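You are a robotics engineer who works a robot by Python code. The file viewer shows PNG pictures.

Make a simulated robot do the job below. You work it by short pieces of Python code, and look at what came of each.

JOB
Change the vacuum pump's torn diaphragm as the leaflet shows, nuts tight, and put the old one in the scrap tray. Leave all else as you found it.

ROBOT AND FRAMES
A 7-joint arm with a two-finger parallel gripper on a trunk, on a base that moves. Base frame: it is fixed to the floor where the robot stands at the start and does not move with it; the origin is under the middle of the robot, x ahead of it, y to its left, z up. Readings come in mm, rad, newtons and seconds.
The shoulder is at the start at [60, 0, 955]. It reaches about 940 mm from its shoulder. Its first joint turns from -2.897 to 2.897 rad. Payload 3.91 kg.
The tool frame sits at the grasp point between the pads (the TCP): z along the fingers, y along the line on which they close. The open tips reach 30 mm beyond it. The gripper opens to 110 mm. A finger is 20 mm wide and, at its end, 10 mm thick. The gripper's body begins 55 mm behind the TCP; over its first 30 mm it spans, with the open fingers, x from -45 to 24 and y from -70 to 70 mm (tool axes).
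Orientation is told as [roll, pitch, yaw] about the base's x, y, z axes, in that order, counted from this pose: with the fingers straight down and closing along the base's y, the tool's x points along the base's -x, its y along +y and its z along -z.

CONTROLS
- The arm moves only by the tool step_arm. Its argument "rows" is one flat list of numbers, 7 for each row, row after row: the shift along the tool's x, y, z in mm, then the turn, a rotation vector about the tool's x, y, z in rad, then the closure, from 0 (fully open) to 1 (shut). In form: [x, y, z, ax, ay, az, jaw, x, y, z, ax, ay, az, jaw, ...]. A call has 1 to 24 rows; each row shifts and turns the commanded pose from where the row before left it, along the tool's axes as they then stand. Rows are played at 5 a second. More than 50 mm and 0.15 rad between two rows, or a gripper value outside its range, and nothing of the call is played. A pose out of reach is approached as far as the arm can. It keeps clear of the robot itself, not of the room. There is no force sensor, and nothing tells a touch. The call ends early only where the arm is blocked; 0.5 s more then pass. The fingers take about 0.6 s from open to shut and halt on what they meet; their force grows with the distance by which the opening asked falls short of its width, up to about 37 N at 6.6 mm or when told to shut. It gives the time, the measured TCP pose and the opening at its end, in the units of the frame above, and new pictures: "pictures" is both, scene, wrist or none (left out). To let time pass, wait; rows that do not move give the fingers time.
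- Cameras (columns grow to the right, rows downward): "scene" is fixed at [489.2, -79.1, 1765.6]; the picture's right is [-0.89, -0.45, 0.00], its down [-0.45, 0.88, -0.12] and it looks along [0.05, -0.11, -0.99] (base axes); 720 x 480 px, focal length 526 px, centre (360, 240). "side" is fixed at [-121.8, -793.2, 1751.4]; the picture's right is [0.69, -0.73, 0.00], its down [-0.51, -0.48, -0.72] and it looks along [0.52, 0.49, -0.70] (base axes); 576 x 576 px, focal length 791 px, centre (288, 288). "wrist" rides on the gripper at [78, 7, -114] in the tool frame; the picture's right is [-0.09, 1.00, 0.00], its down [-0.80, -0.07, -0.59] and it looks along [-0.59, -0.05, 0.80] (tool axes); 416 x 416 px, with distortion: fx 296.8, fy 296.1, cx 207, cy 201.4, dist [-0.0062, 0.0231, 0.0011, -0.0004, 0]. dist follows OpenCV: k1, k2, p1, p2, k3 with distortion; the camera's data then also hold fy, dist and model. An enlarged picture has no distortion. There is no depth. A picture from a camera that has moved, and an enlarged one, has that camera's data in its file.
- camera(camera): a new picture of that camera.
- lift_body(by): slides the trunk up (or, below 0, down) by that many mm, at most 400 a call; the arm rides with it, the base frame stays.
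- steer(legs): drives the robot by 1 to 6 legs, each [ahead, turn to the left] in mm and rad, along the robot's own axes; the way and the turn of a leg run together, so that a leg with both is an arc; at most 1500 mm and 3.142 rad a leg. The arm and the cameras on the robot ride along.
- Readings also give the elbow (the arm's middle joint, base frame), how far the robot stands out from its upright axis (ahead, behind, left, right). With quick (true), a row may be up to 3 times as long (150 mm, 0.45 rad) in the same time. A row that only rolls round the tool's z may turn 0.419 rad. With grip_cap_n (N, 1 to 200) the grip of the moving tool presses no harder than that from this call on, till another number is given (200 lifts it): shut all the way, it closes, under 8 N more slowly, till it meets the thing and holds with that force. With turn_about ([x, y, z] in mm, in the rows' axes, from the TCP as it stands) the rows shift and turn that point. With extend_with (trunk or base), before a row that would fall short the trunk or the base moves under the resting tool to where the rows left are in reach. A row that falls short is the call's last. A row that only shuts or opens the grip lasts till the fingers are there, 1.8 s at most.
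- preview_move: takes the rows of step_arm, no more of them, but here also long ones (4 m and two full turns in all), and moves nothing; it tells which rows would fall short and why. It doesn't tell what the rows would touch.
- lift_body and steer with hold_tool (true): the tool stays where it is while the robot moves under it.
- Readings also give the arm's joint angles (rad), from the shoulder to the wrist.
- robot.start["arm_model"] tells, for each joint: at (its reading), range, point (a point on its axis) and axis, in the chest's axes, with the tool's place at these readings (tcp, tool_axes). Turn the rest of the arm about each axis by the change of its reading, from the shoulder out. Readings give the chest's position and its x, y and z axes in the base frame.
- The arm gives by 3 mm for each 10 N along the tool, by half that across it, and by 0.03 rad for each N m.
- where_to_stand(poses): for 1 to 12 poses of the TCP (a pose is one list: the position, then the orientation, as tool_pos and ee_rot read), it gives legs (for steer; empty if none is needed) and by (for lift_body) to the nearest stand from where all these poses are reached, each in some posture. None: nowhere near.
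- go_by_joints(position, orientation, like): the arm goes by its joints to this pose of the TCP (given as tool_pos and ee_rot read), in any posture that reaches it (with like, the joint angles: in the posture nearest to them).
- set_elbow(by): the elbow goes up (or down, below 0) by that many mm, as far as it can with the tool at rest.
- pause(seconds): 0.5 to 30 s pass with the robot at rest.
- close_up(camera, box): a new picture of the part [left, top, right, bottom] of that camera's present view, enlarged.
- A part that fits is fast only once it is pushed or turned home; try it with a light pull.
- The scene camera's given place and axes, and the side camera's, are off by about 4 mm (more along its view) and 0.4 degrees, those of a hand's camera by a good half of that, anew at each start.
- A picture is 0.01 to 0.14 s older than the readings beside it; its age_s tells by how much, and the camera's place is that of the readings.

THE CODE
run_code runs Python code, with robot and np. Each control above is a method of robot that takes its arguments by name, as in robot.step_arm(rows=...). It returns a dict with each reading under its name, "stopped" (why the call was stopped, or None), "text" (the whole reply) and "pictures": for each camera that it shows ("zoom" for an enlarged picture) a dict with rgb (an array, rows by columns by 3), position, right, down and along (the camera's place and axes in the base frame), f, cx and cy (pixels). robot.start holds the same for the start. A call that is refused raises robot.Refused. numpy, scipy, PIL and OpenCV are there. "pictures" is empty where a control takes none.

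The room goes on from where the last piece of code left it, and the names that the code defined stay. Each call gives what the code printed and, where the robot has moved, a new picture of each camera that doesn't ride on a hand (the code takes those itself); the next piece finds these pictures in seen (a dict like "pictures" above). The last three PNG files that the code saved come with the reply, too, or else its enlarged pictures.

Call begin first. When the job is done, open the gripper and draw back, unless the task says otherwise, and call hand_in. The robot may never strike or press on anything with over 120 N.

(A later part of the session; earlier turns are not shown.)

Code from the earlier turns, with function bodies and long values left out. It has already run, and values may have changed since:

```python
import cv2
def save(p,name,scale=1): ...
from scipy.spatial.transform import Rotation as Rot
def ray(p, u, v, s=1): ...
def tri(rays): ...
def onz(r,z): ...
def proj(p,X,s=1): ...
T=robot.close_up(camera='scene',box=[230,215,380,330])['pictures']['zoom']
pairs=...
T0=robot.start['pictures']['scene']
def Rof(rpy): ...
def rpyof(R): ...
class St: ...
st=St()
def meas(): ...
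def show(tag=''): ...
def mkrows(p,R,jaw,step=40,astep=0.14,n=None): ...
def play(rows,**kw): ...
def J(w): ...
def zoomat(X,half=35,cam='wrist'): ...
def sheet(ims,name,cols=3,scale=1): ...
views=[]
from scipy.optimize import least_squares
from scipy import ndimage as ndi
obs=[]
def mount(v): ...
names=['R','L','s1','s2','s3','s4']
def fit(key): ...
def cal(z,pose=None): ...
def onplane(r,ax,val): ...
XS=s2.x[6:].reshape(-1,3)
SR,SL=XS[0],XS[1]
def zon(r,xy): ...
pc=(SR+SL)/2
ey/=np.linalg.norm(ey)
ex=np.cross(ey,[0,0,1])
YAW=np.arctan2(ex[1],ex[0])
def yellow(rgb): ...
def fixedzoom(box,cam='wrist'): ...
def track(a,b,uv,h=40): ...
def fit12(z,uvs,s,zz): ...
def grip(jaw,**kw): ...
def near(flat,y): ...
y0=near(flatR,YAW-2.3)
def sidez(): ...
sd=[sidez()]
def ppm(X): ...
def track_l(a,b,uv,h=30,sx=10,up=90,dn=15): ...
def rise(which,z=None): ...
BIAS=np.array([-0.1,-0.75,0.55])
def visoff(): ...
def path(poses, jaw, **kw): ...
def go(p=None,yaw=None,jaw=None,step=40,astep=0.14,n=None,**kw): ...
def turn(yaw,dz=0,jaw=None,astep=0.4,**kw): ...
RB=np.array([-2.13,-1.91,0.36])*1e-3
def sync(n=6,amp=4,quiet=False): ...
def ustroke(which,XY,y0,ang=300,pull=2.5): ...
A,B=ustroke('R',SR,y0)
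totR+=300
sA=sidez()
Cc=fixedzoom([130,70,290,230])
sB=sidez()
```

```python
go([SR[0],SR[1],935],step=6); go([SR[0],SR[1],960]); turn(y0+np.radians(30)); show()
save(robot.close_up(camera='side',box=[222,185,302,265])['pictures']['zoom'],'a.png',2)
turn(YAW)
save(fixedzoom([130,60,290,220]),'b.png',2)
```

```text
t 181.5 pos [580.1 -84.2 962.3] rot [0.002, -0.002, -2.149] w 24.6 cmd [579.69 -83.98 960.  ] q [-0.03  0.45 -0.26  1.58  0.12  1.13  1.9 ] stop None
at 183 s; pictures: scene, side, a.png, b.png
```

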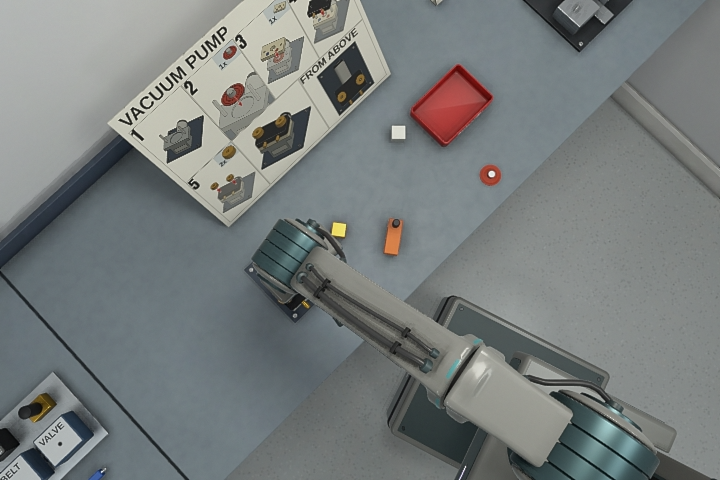

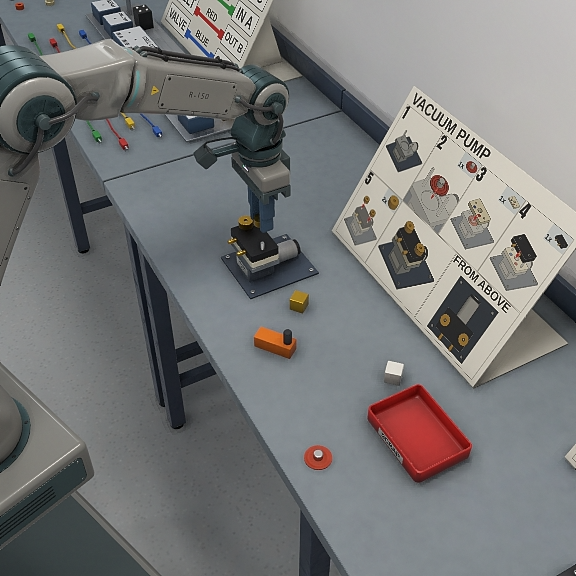

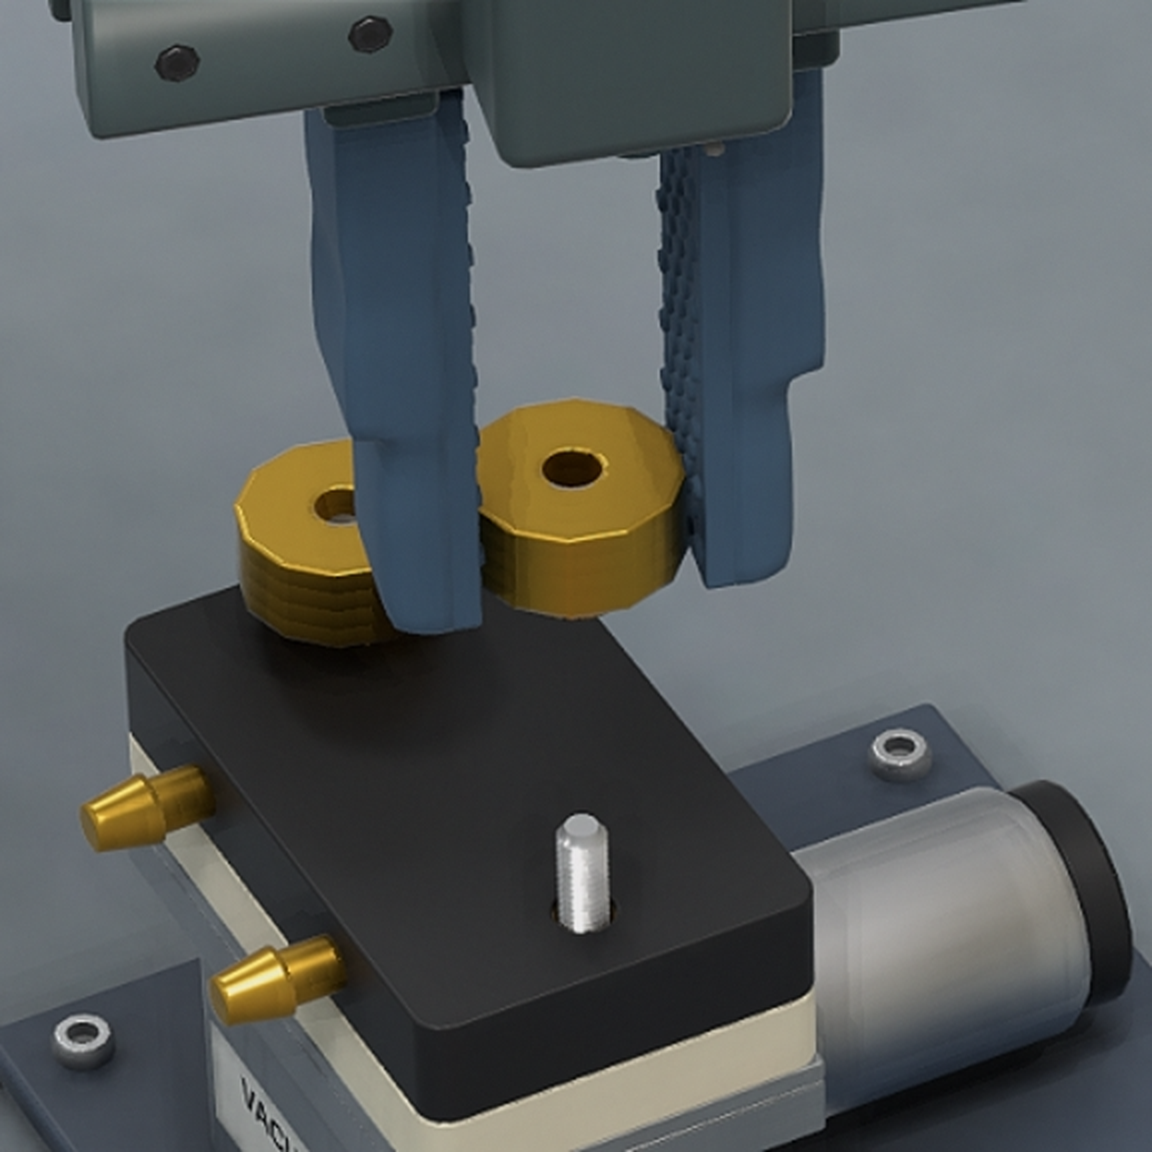

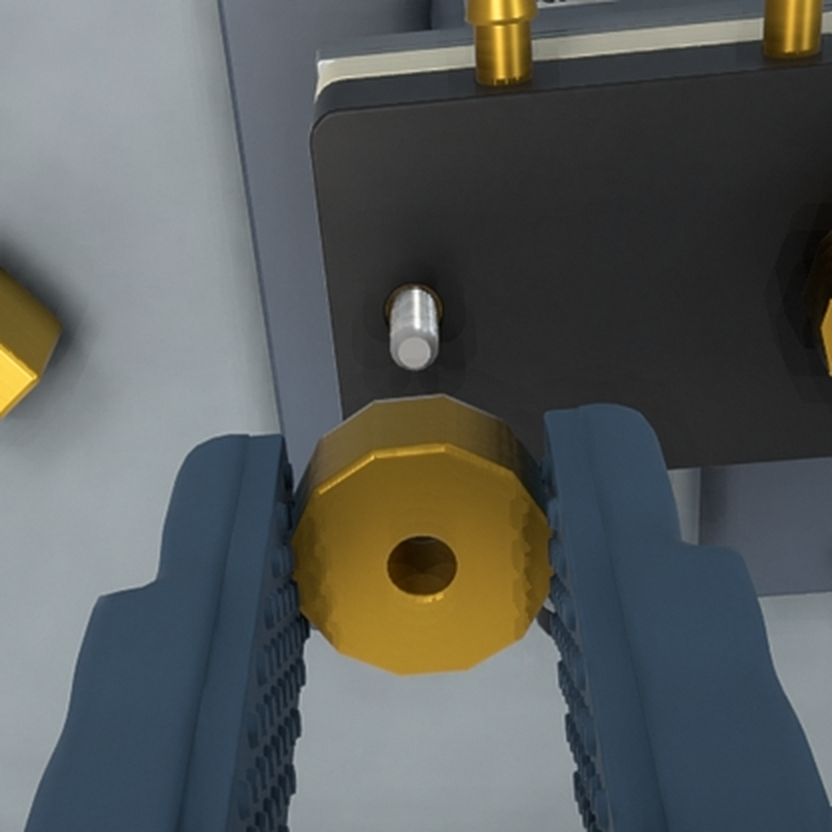

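```python
HT=880.5; TIP=27.5
def L2W(a,b,z): return np.r_[(pc+a*ex+b*ey)[:2],z]
def W2L(X): d=np.array(X)-pc; return np.array([d@ex,d@ey,X[2]])
# scene-camera offset from the screws
off=np.mean([XS[names.index(n)]-onz(ray(T,*pairs[n][1],1.5),XS[names.index(n)][2]) for n in ['s1','s2','s3','s4']],0); print('scene off',off)
def sc(u,v,z=804): return onz(ray(T0,u,v),z)+off
for n,uv in dict(edge1=(225,480),edge2=(420,287),edge3=(625,83),seam1=(0,270),seam2=(185,478),leaf1=(229,226),leaf2=(391,73),cube=(339,230),orange=(394,237),dia=(490,174),tray=(452,105),white=(398,132)).items(): print(n,W2L(sc(*uv)),sc(*uv))
def probe(zmin,step=1.0,thr=1.6,verbose=True):
    # lower until the measured height stays above the command
    hist=[]
    while st.p[2]-step>=zmin-1e-6:
        go(st.p-[0,0,step],n=1); e=st.r['tool_pos'][2]-BIAS[2]-st.p[2]; hist.append((round(st.p[2],1),round(st.r['tool_pos'][2]-BIAS[2],1)))
        if len(hist)>=2 and e>thr+0.6 and hist[-2][1]-hist[-2][0]>thr-0.6: break
    if verbose: print('probe',[(float(a),float(b)) for a,b in hist])
    return hist
PN={'R':L2W(-50,115,0),'L':L2W(-50,175,0)}
go([*PN['R'][:2],960]); go([*PN['R'][:2],848]); sync(4)
a=fixedzoom([130,60,290,220])
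go([*PN['R'][:2],840],step=5); h=probe(826)
sheet([a,fixedzoom([130,60,290,220])],'a.png',2,1.5); save(zoomat(st.p-[0,0,15],30,'side'),'b.png',1.5)
```

```text
scene off [-6.38  9.38  0.  ]
edge1 [-149.05  334.96  804.  ] [553.62 310.36 804.  ]
edge2 [-152.57 -146.17  804.  ] [ 398.66 -145.16  804.  ]
edge3 [-155.16 -700.86  804.  ] [ 221.42 -670.77  804.  ]
seam1 [408.58 377.92 804.  ] [1096.37  175.41  804.  ]
seam2 [-97.54 382.37 804.  ] [617.44 339.12 804.  ]
leaf1 [173.97  24.75 804.  ] [762.43 -85.84 804.  ]
leaf2 [ 172.75 -397.29  804.  ] [ 628.29 -485.99  804.  ]
cube [  25.94 -114.51  804.  ] [ 578.06 -171.36  804.  ]
orange [ -54.53 -177.47  804.  ] [ 481.85 -205.75  804.  ]
dia [ -96.8  -389.08  804.  ] [ 375.06 -393.26  804.  ]
tray [  46.43 -434.67  804.  ] [ 496.62 -481.67  804.  ]
white [  81.14 -324.22  804.  ] [ 564.36 -387.77  804.  ]
sync [ 0.15  0.42 -0.2 ] sd [0.29 0.55 0.23] rot [ 3.4  -0.62  1.21] [0. 0. 0.]
probe [(839.0, 838.6), (838.0, 837.6), (837.0, 837.6), (836.0, 835.4), (835.0, 835.4), (834.0, 834.0), (833.0, 832.8), (832.0, 832.8), (831.0, 832.8), (830.0, 832.8)]
at 193 s; pictures: scene, side, a.png, b.png
```

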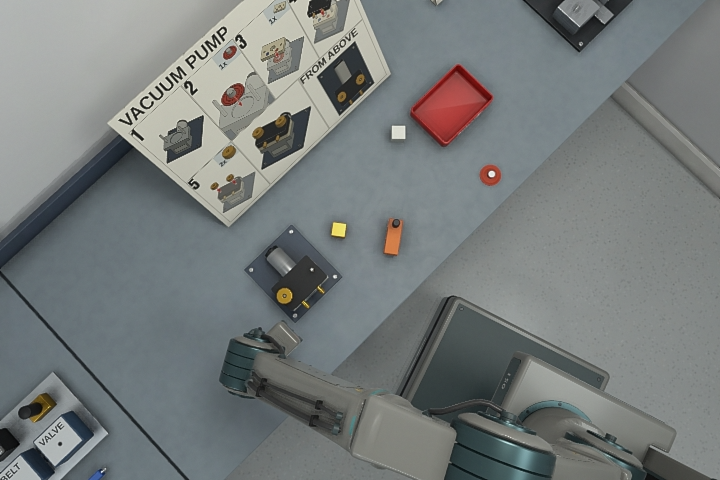

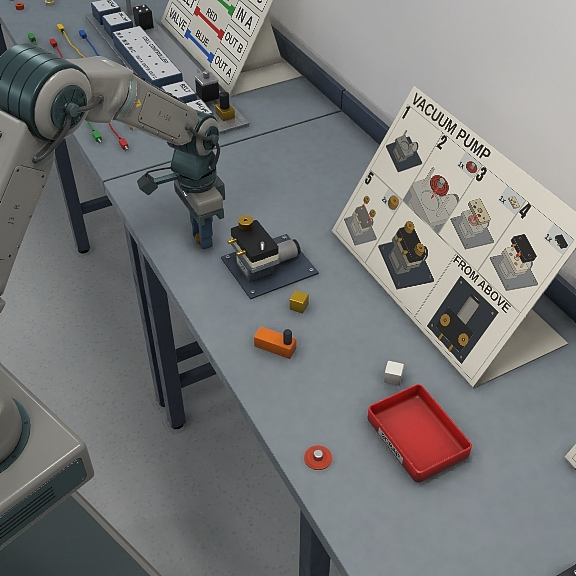

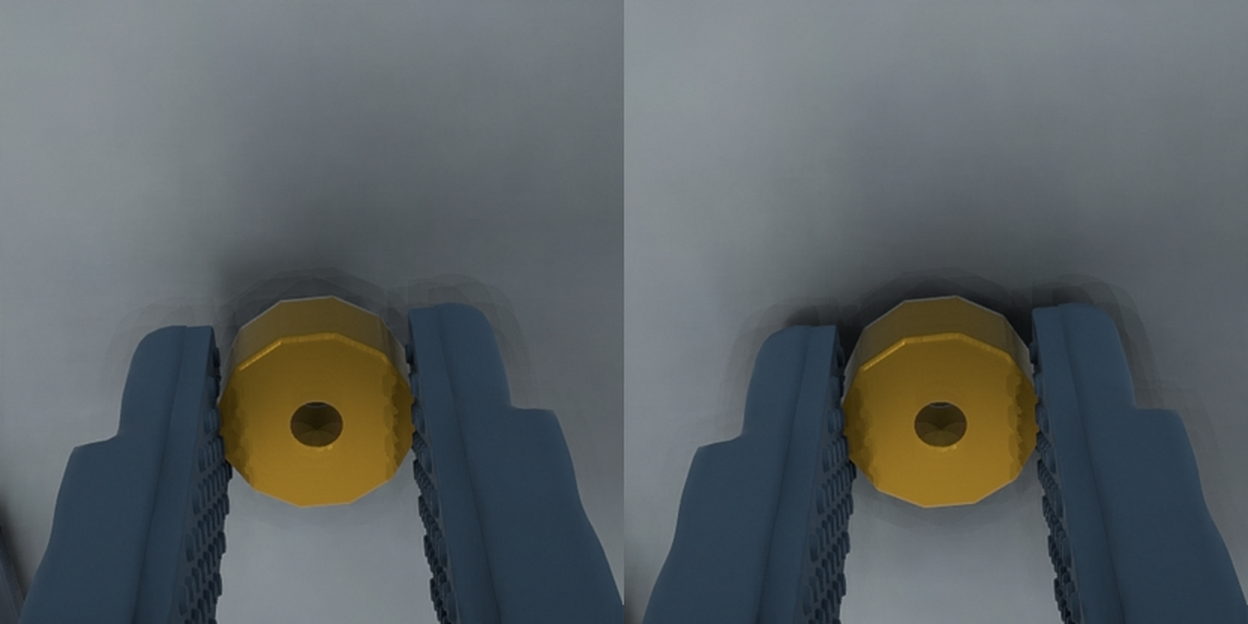

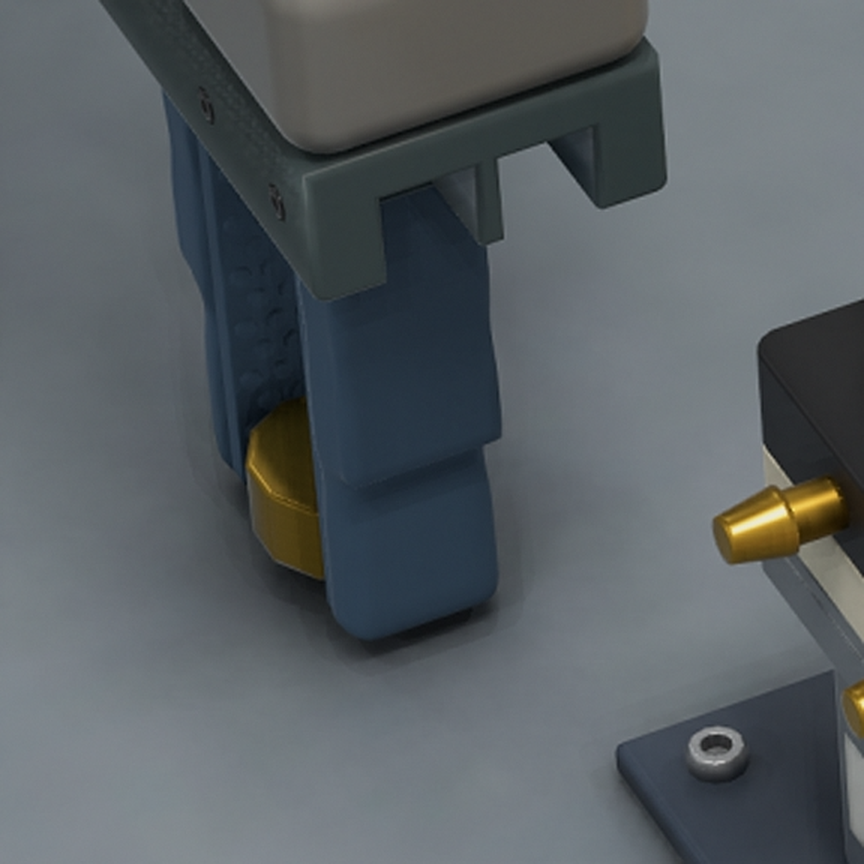

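```python
TAB=803.3
go([*PN['R'][:2],832.5],n=1); grip(J(40)); nutref=fixedzoom([130,60,290,220]); go([*PN['R'][:2],860],step=15); a=fixedzoom([130,60,290,220])
go([*PN['R'][:2],945]); go([SL[0],SL[1],945]); turn(y0); sync(4); grip(J(38))
go([SL[0],SL[1],925],step=20); go([SL[0],SL[1],910],step=10); show()
b=fixedzoom([130,60,290,220]); sheet([a,b],'a.png',2,1.5); print(rise('L')); save(sd[-1],'b.png',1.5)
```

```text
sync [-0.18  0.46  0.47] sd [0.23 0.17 0.25] rot [-2.14  5.49 -0.78] [0.45 0.89 0.  ]
 t 203.8 pos [598.9 -26.7 909.6] rot [0.007, 0.004, -2.676] w 38.2 cmd [599.27 -25.07 909.98] q [-0.21  0.54 -0.36  1.61  0.2   1.03  2.47] stop None
(np.float64(-0.06), np.float64(0.1), 0.99)
at 204 s; pictures: scene, side, a.png, b.png
```

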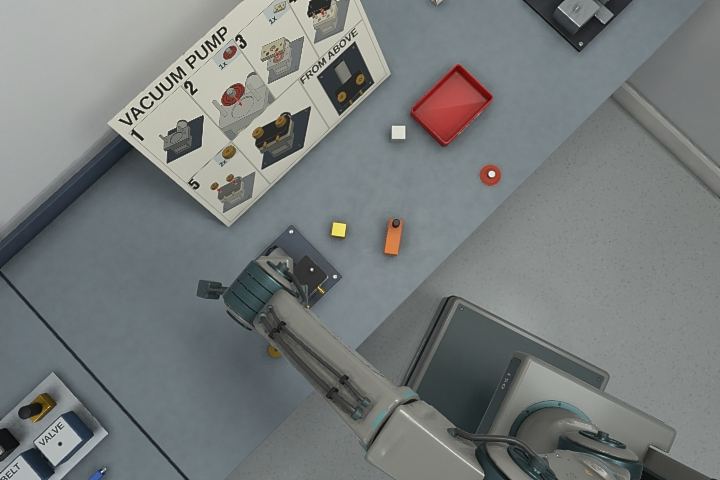

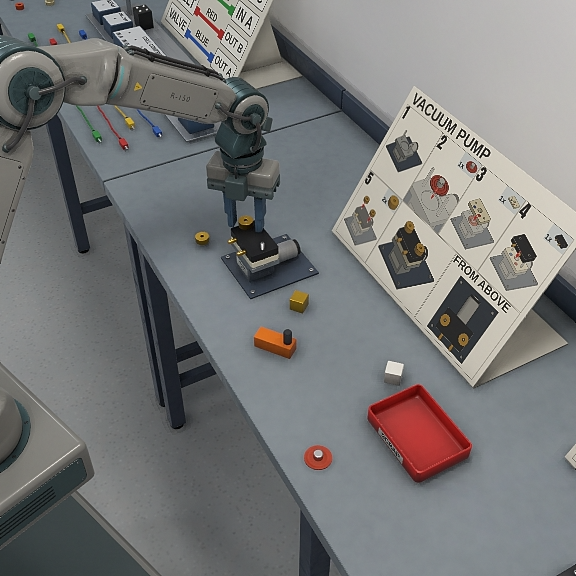

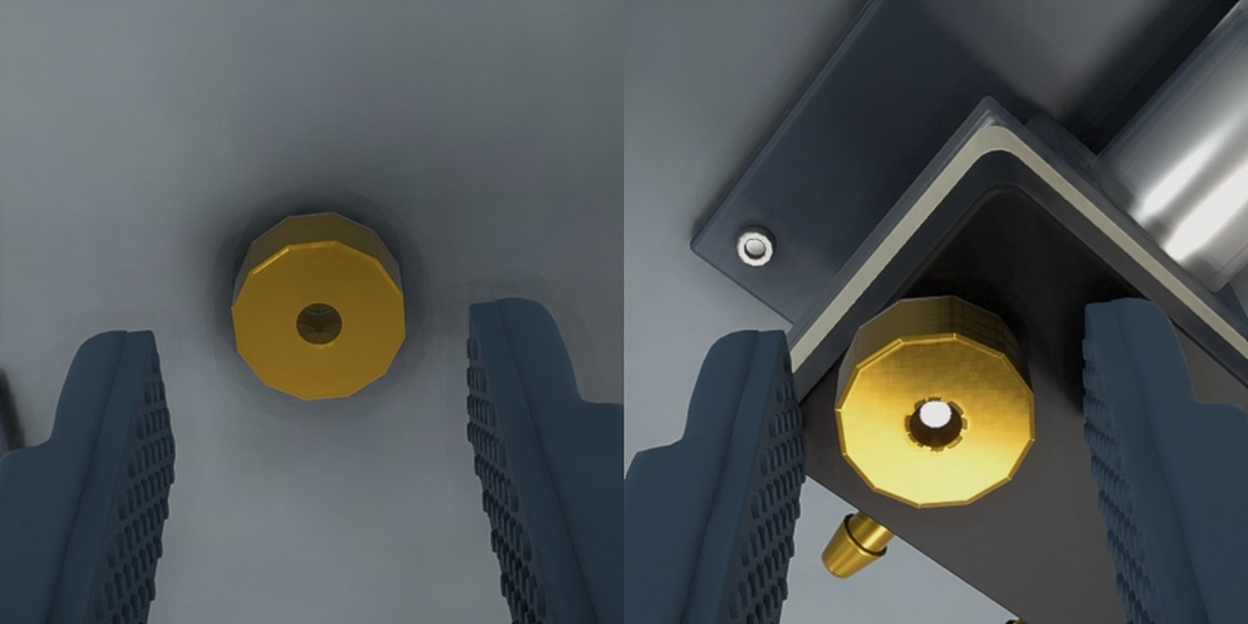

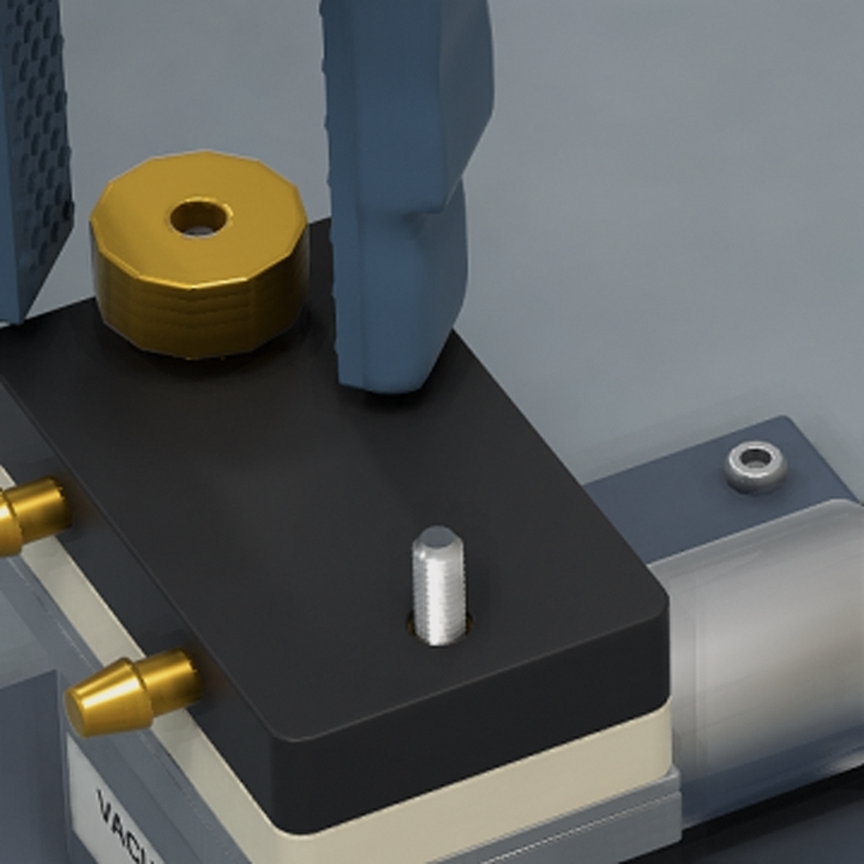

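```python
st.R=Rot.from_rotvec([-3.4e-3,-5.49e-3,0]).as_matrix()@st.R
def sync(n=6,amp=4,quiet=False,thr=0.8):
    p0=st.p.copy(); ds=[]
    for i in range(n):
        go(p0+[0,0,amp if i%2==0 else 0],n=1); p,R=meas(); ds.append(p-st.p-BIAS)
    d=np.mean(ds,0)
    if not quiet: print('sync',d,'sd',np.std(ds,0),'rot',(Rot.from_matrix(R@st.R.T).as_rotvec()-RB)*1000)
    d=np.where(np.abs(d)>thr,d,0)
    st.p=st.p+d; go(p0,n=1); return d
go([SL[0],SL[1],914],n=1); go([SL[0],SL[1],910],n=1); show()
totL=0
for i in range(4):
    h=rise('L')[0]
    go([SL[0],SL[1],910+h],n=1); grip(1); w=st.r['width']
    if i==0: turn(y0+np.radians(60),astep=0.1)
    turn(y0+np.radians(300),dz=0.8); w2=st.r['width']; totL+=300
    grip(J(38)); turn(y0); print(totL,w,w2,rise('L'),st.r['tool_pos'],st.p)
save(sd[-1],'a.png',1.5)
```

```text
t 205.3 pos [599.9 -25.9 910.6] rot [-0.003, 0.004, -2.677] w 38.2 cmd [599.33 -25.01 909.98] q [-0.2   0.54 -0.35  1.6   0.21  1.03  2.46] stop None
300 24.3 24.3 (np.float64(0.7), np.float64(0.1), 0.98) [599.9, -26.0, 912.1] [599.33 -25.01 910.78]
600 24.2 24.2 (np.float64(1.52), np.float64(-0.1), 0.97) [599.0, -25.5, 912.2] [599.33 -25.01 911.48]
900 24.2 24.2 (np.float64(2.36), np.float64(-0.2), 0.98) [598.9, -25.6, 913.3] [599.33 -25.01 912.28]
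1200 24.3 24.3 (np.float64(3.21), np.float64(-0.4), 0.98) [598.7, -25.5, 914.1] [599.34 -25.01 913.18]
at 261 s; pictures: scene, side, a.png
```

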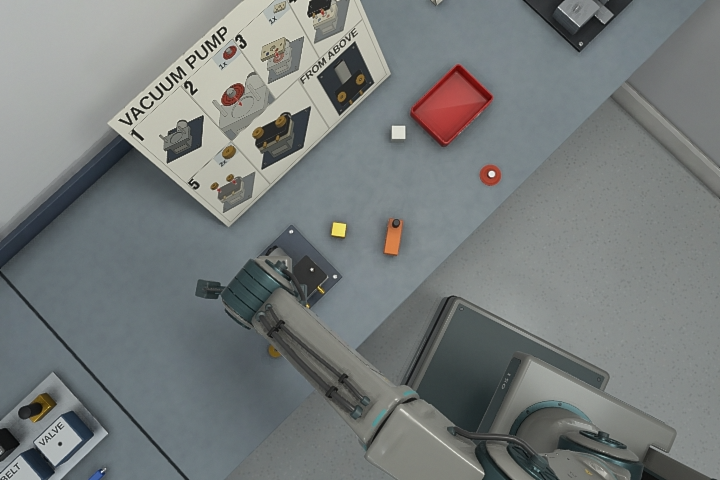

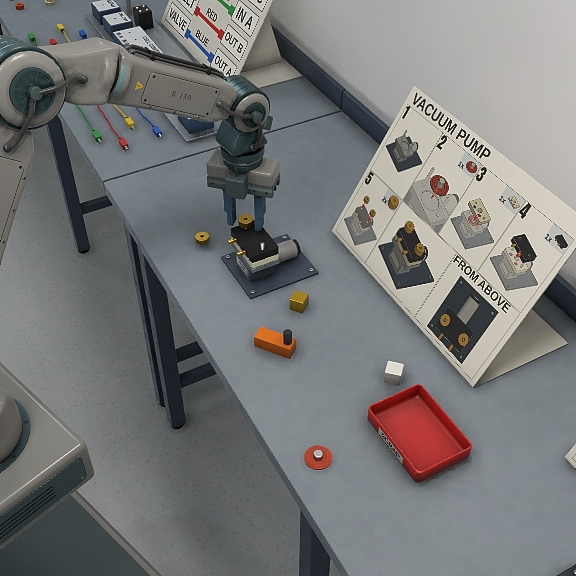

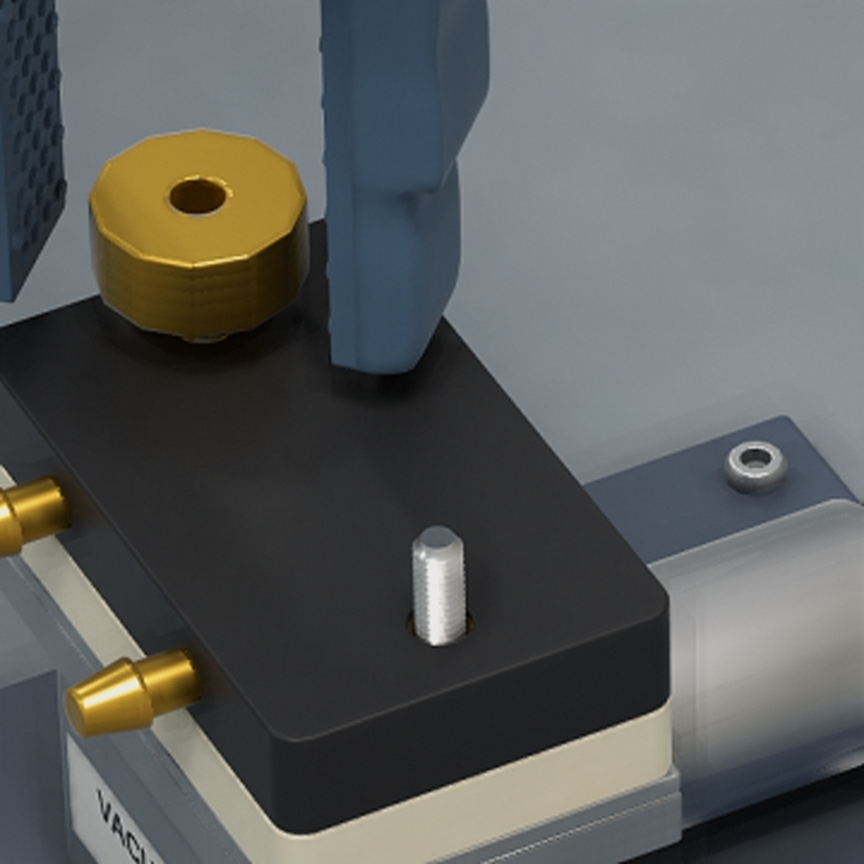

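```python
A,B=ustroke('L',SL,y0,ang=330,pull=2); totL+=330
sA=sidez(); go(st.p+[0,0,2.5],n=1); st.r=robot.pause(seconds=0.5); show(); Cc=fixedzoom([130,70,290,230]); sB=sidez()
sheet([A,Cc],'a.png',2,1.5); sheet([sA,sB],'b.png',2)
```

```text
h 3.21 w 24.1 24.1 pull 914.6 917.7 imgdiff 13.65
 t 273.3 pos [600.9 -26.  919. ] rot [0.004, 0.0, 3.088] w 24.1 cmd [599.34 -25.01 918.58] q [ 0.66  0.69  0.93  1.58 -0.59  1.17 -2.69] stop None
at 273 s; pictures: scene, side, a.png, b.png
```

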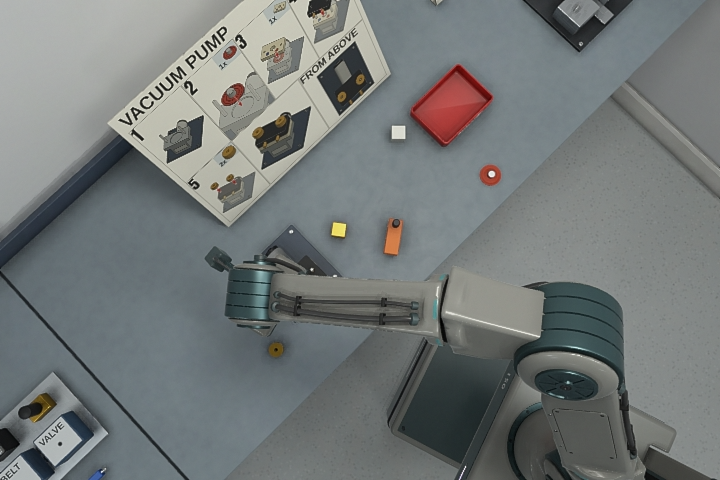

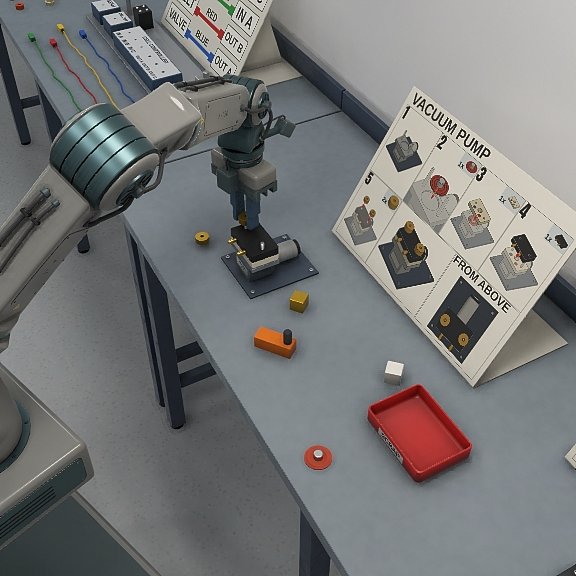

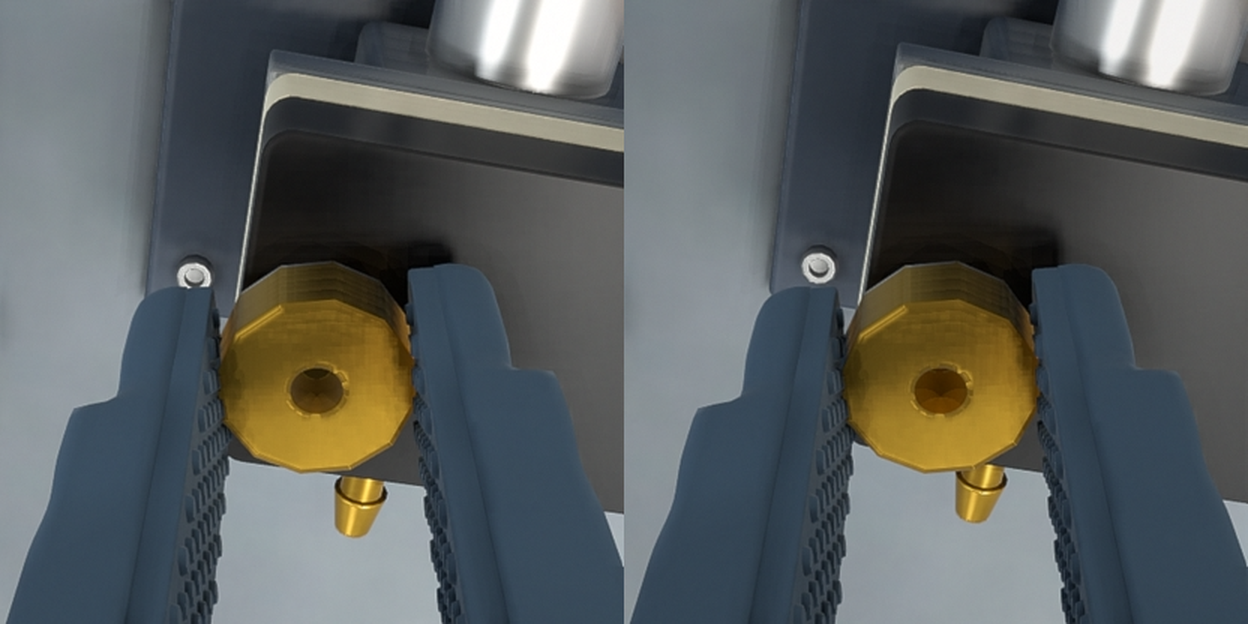

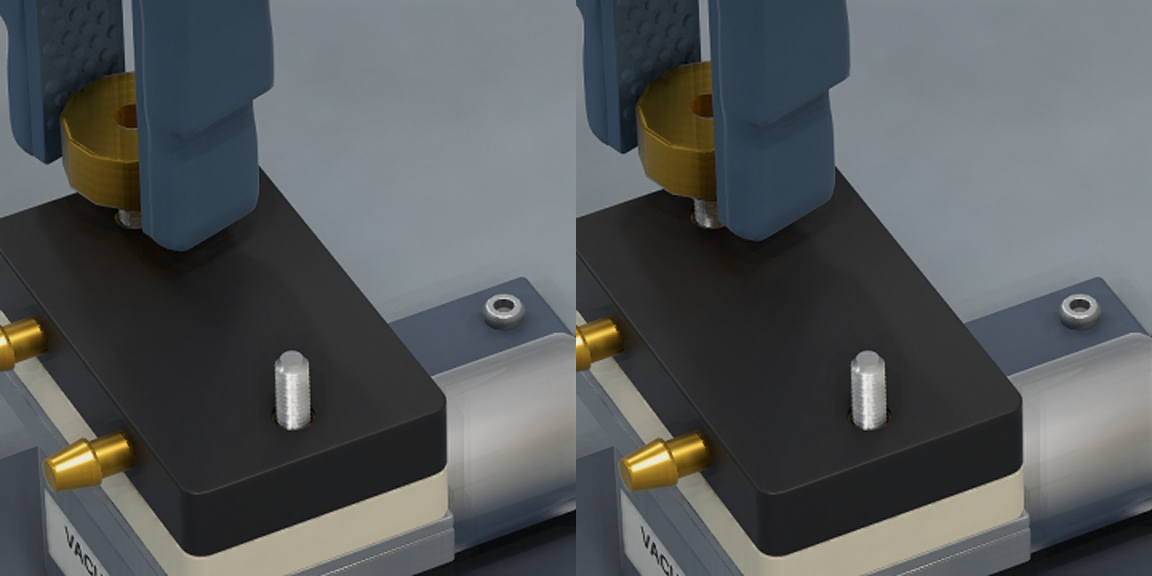

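```python
go([SL[0],SL[1],935],step=6); go([SL[0],SL[1],950]); turn(YAW)
go([*PN['L'][:2],950]); go([*PN['L'][:2],845]); go([*PN['L'][:2],837],step=5); h=probe(828)
go([*PN['L'][:2],832.5],n=1); grip(J(40)); go([*PN['L'][:2],860],step=15); a=fixedzoom([130,60,290,220])
go([*PN['L'][:2],950]); grip(0); go([pc[0],pc[1],950]); sync(4); go([pc[0],pc[1],930],step=20); show()
hv=fixedzoom([100,20,320,240]); save(hv,'a.png',2.5); save(a,'b.png',1)
SB2=[215,205,295,285]
head0=robot.close_up(camera='side',box=SB2)['pictures']['zoom']; save(head0,'c.png',2)
```

```text
probe [(836.0, 836.0), (835.0, 834.4), (834.0, 834.2), (833.0, 832.0), (832.0, 833.4), (831.0, 833.2)]
sync [-0.4  -0.45  0.59] sd [0.65 0.54 0.46] rot [2.48 2.42 8.21]
 t 292.2 pos [588.5 -53.3 932.1] rot [0.0, 0.001, -0.311] w 110.1 cmd [589.54 -54.53 929.98] q [ 0.24  0.48  0.19  1.61 -0.1   1.06  0.29] stop None
at 292 s; pictures: scene, side, a.png, b.png, c.png
```

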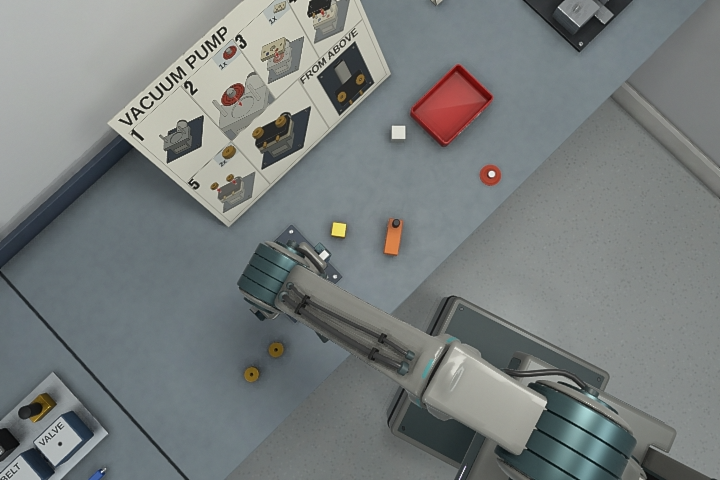

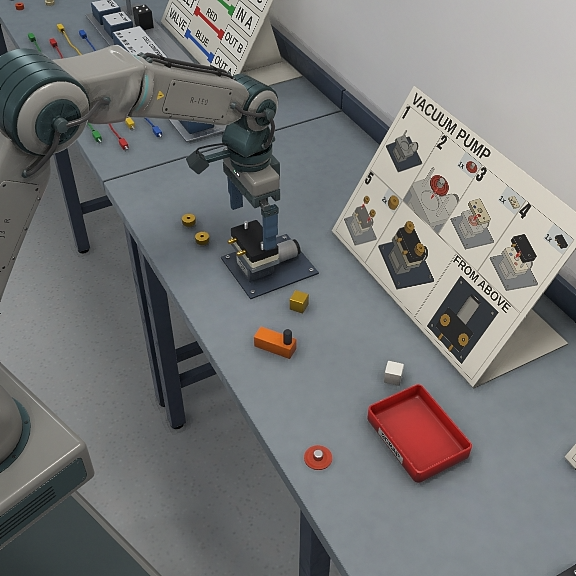

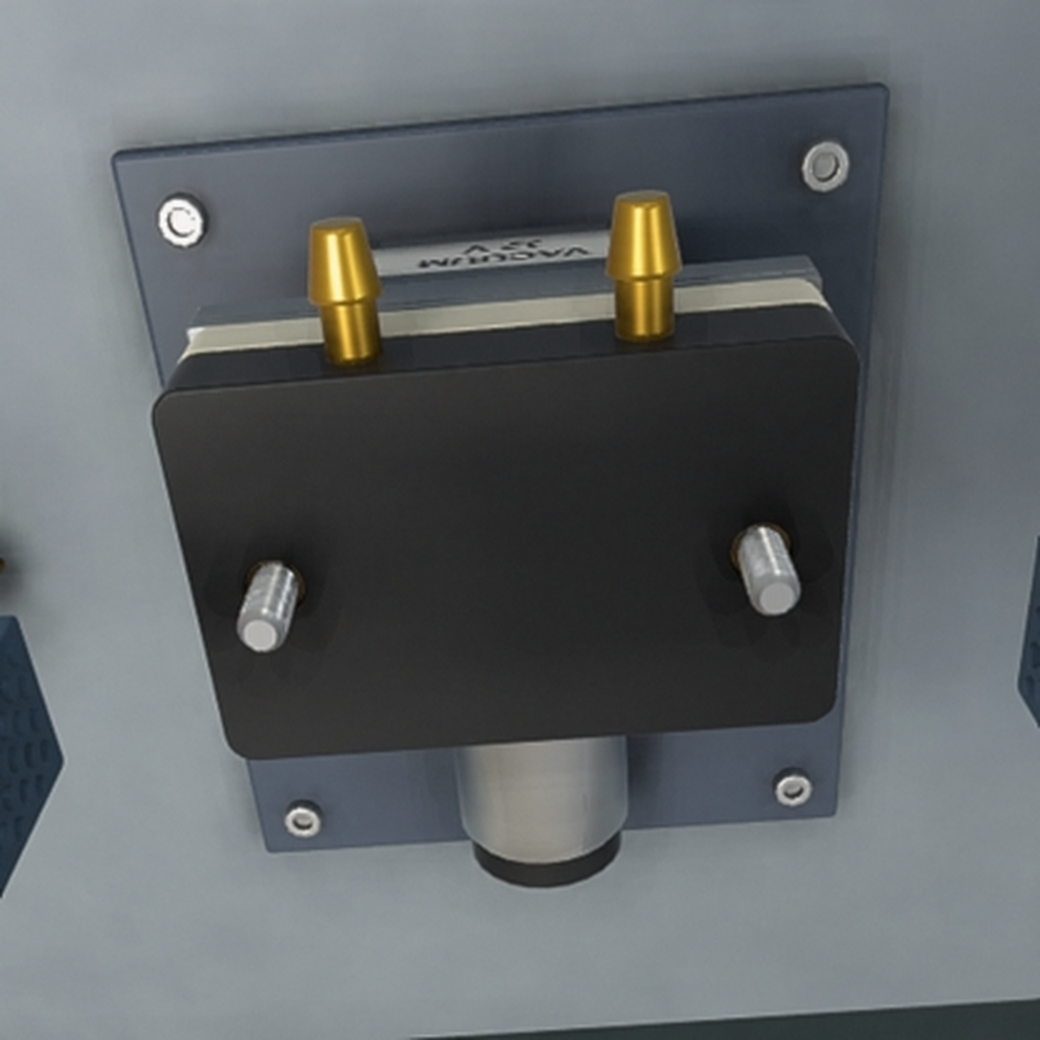

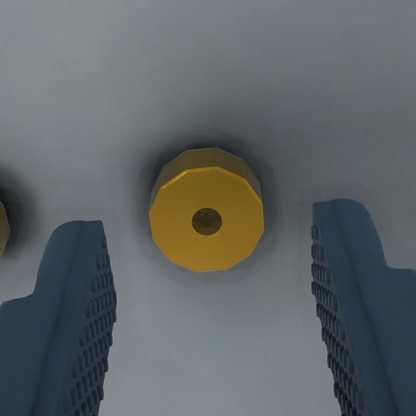

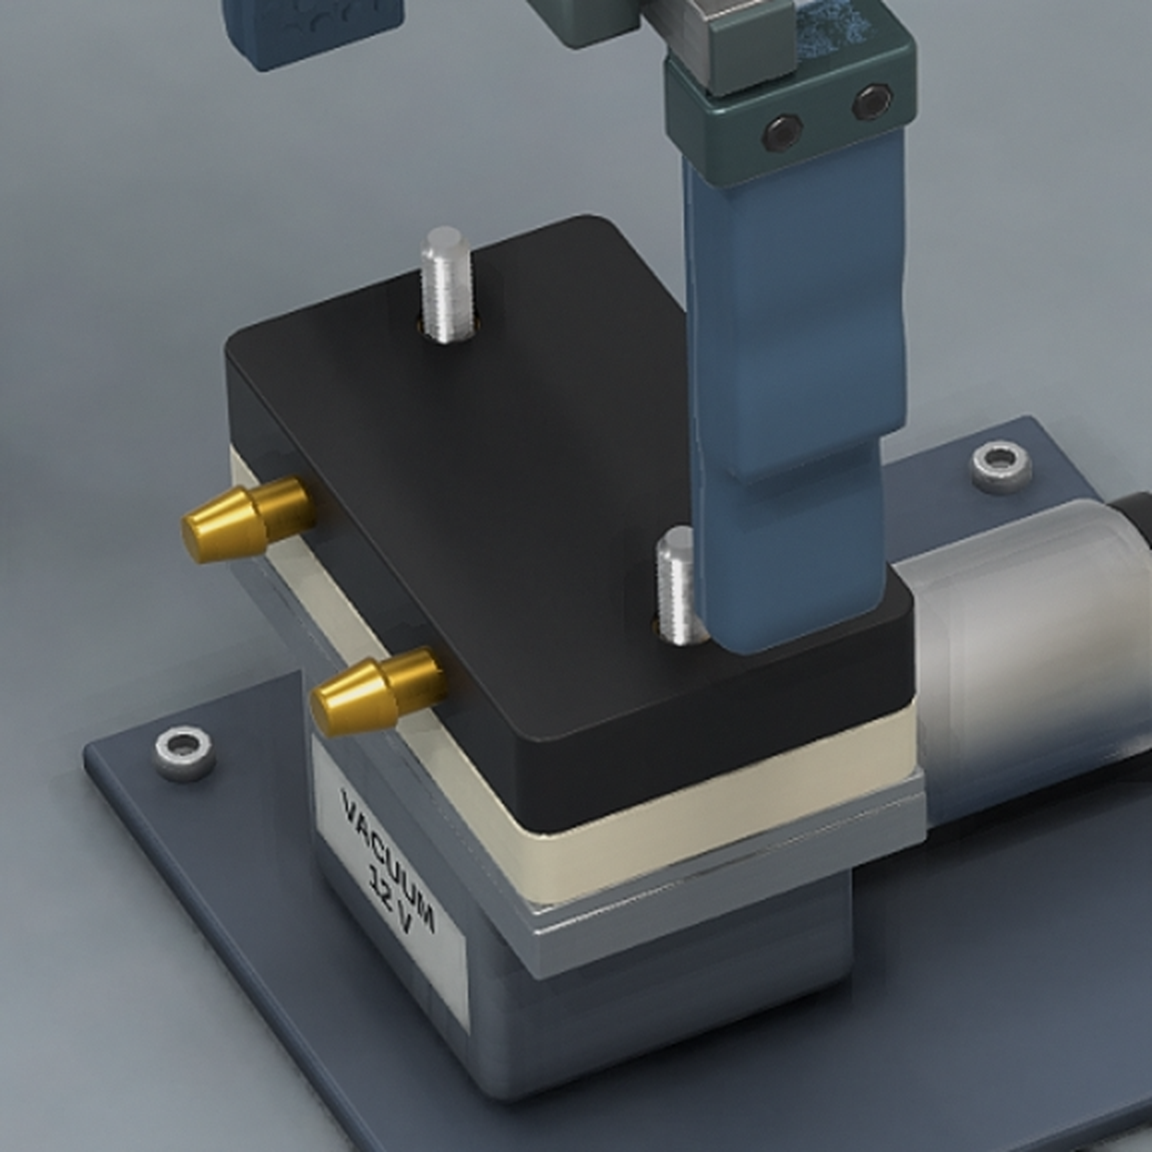

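```python
c=cal(hv)
def loc(c,uv,s,z): return W2L(onz(ray(c,*uv,s),z))[:2]
print('studs',loc(c,(260,634),2.5,894),loc(c,(776,598),2.5,894))
print('holes',loc(c,(275,587),2.5,HT),loc(c,(761,550),2.5,HT))
print('edges',[loc(c,uv,2.5,HT) for uv in [(200,388),(820,336),(157,440),(222,725),(858,380),(836,690),(270,759),(800,722)]])
print('screws',[loc(c,uv,2.5,811.5) for uv in [(180,220),(826,166),(303,820),(793,788)]],[W2L(XS[i])[:2] for i in (3,2,4,5)])
# heights from the side picture
for uv in [(540,742),(540,834),(540,905),(540,912),(540,930),(540,980)]:
    X=L2W(-25,-40.5,HT); print(uv, HT-(uv[1]-742)/((proj(head0,X,2)-proj(head0,X+[0,0,1],2))[1]))
```

```text
studs [  0.53 -31.7 ] [ 1.06 29.84]
holes [  0.88 -31.83] [ 1.11 29.97]
edges [array([-24.96, -35.85]), array([-24.67,  36.15]), array([-19.29, -42.35]), array([ 20.59, -42.91]), array([-19.25,  40.78]), array([22.19, 40.38]), array([ 26.59, -37.4 ]), array([26.8 , 35.76])]
screws [array([-29.67, -50.66]), array([-28.63,  48.78]), array([ 84.58, -51.53]), array([85.11, 47.64])] [array([-30.24, -49.6 ]), array([-30.34,  50.03]), array([ 83.5 , -49.08]), array([86.02, 50.71])]
(540, 742) 880.5
(540, 834) 866.3779708271097
(540, 905) 855.4794483132487
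(540, 912) 854.4049460935722
(540, 930) 851.6419403858328
(540, 980) 843.966924531001
at 292 s; pictures: none, as the robot has not moved
```

```python
def blob(z,uv,rad,bright=True):
    # centre of a bright disc near uv (sub-pixel); rad = its radius in px
    h=int(rad*2.2); g=cv2.getRectSubPix(z['rgb'],(2*h+1,2*h+1),tuple(map(float,uv))).astype(float)[...,0]
    yy,xx=np.mgrid[-h:h+1,-h:h+1]; return g,xx,yy
def ring(z,X,c=None,r_mm=3.5,search=14):
    # find a screw head: correlate with the projected disc of its top
    c=c or cal(z); uv=proj(c,X); a=np.linspace(0,2*np.pi,48,endpoint=False)
    P=np.array([proj(c,X+r_mm*np.array([np.cos(t),np.sin(t),0])) for t in a])-uv
    g=cv2.GaussianBlur(z['rgb'][...,0].astype(np.float32),(0,0),0.7)
    def score(p):
        i=ndi.map_coordinates(g,(P[:,::-1]*0.8+p[::-1]).T,order=1); o=ndi.map_coordinates(g,(P[:,::-1]*1.2+p[::-1]).T,order=1); d=i-o
        return np.mean(np.minimum(d,60))
    best=max(((score(uv+[i,j]),i,j) for i in range(-search,search+1) for j in range(-search,search+1))); p=uv+best[1:]
    for s in (0.5,0.2):
        b=max(((score(p+[i*s,j*s]),i,j) for i in range(-3,4) for j in range(-3,4))); p=p+np.array(b[1:])*s
    return p,b[0]
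# landmarks re-measured in the same picture as the studs, so that both agree
def posefit(z,pts,prior=None):
    p,R=z['cmd']
    def res(x):
        c=cal(z,(p+x[:3],Rot.from_rotvec([0,0,x[3]]).as_matrix()@R)); return np.r_[np.concatenate([proj(c,X)-uv for X,uv in pts]),x[2]*0.05]
    s=least_squares(res,np.zeros(4)); return s.x,np.abs(s.fun).max()
sc_uv={n:ring(hv,XS[names.index(n)])[0] for n in ['s1','s2','s3','s4']}; print(sc_uv)
stR=np.array([260.5,634.5])/2.5-.3; stL=np.array([776.5,598.5])/2.5-.3
SRt=np.r_[SR[:2],894.];SLt=np.r_[SL[:2],894.]
def res(x):
    p,R=hv['cmd']; c=cal(hv,(p+x[:3],Rot.from_rotvec([0,0,x[3]]).as_matrix()@R))
    a0,a1,b,zz=x[4:]; LM={'s1':L2W(a0,b,zz),'s2':L2W(a0,-b,zz),'s3':L2W(a1,-b,zz),'s4':L2W(a1,b,zz)}
    return np.r_[np.concatenate([proj(c,LM[n])-sc_uv[n] for n in LM]),proj(c,SRt)-stR,proj(c,SLt)-stL,(zz-811.5)*0.3,x[2]*0.5]
s=least_squares(res,[0,0,0,0,-30,85,50,811.5]); print(s.x,s.x[3]*1000,s.fun)
a0,a1,b,zz=s.x[4:]; LM={'s1':L2W(a0,b,zz),'s2':L2W(a0,-b,zz),'s3':L2W(a1,-b,zz),'s4':L2W(a1,b,zz)}
def where(z=None,use=('s1','s2'),verbose=True):
    z=z or fixedzoom([90,20,330,260]); pts=[]
    for n in use:
        uv,sc_=ring(z,LM[n]); 
        if sc_>12: pts.append((LM[n],uv))
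    x,e=posefit(z,pts)
    if verbose: print('  off(a,b,z)',np.array([x[:3]@ex,x[:3]@ey,x[2]]),'yaw mrad',round(x[3]*1000,1),'err',round(e,2),len(pts))
    return x,z
def correct(x,zgain=1):
    st.p=st.p+x[:3]*[1,1,zgain]; st.R=Rot.from_rotvec([0,0,x[3]]).as_matrix()@st.R
x,_=where(use=list(LM)); x2,_=where(); correct(x,0)
go([pc[0],pc[1],915],step=10); where(use=list(LM)); grip(J(98)); go([pc[0],pc[1],897.5],step=8); x,z=where(); show()
save(z,'a.png',2); save(robot.close_up(camera='side',box=SB2)['pictures']['zoom'],'b.png',2)
```

```text
{'s1': array([331.03,  65.92]), 's2': array([72.96, 88.91]), 's3': array([121.32, 329.14]), 's4': array([317.73, 315.89])}
[ -1.05   1.3    1.03   0.01 -30.11  84.96  49.96 811.45] 7.528864828930276 [-0.17  0.33 -0.35 -0.28  0.35 -0.45  0.24  0.38 -0.16  0.12  0.21 -0.08
 -0.02  0.52]
  off(a,b,z) [-1.44  0.93  1.15] yaw mrad 7.6 err 0.37 4
  off(a,b,z) [-1.42  0.77  1.21] yaw mrad 4.4 err 0.06 2
  off(a,b,z) [-0.56 -1.4   0.42] yaw mrad -0.7 err 0.5 4
  off(a,b,z) [ 1.18 -1.47  0.89] yaw mrad -4.3 err 0.04 2
 t 294.9 pos [590.6 -57.  898.9] rot [-0.001, -0.001, -0.322] w 98.0 cmd [589.51 -54.48 897.48] q [ 0.24  0.52  0.18  1.64 -0.1   0.99  0.3 ] stop None
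at 295 s; pictures: scene, side, a.png, b.png
```

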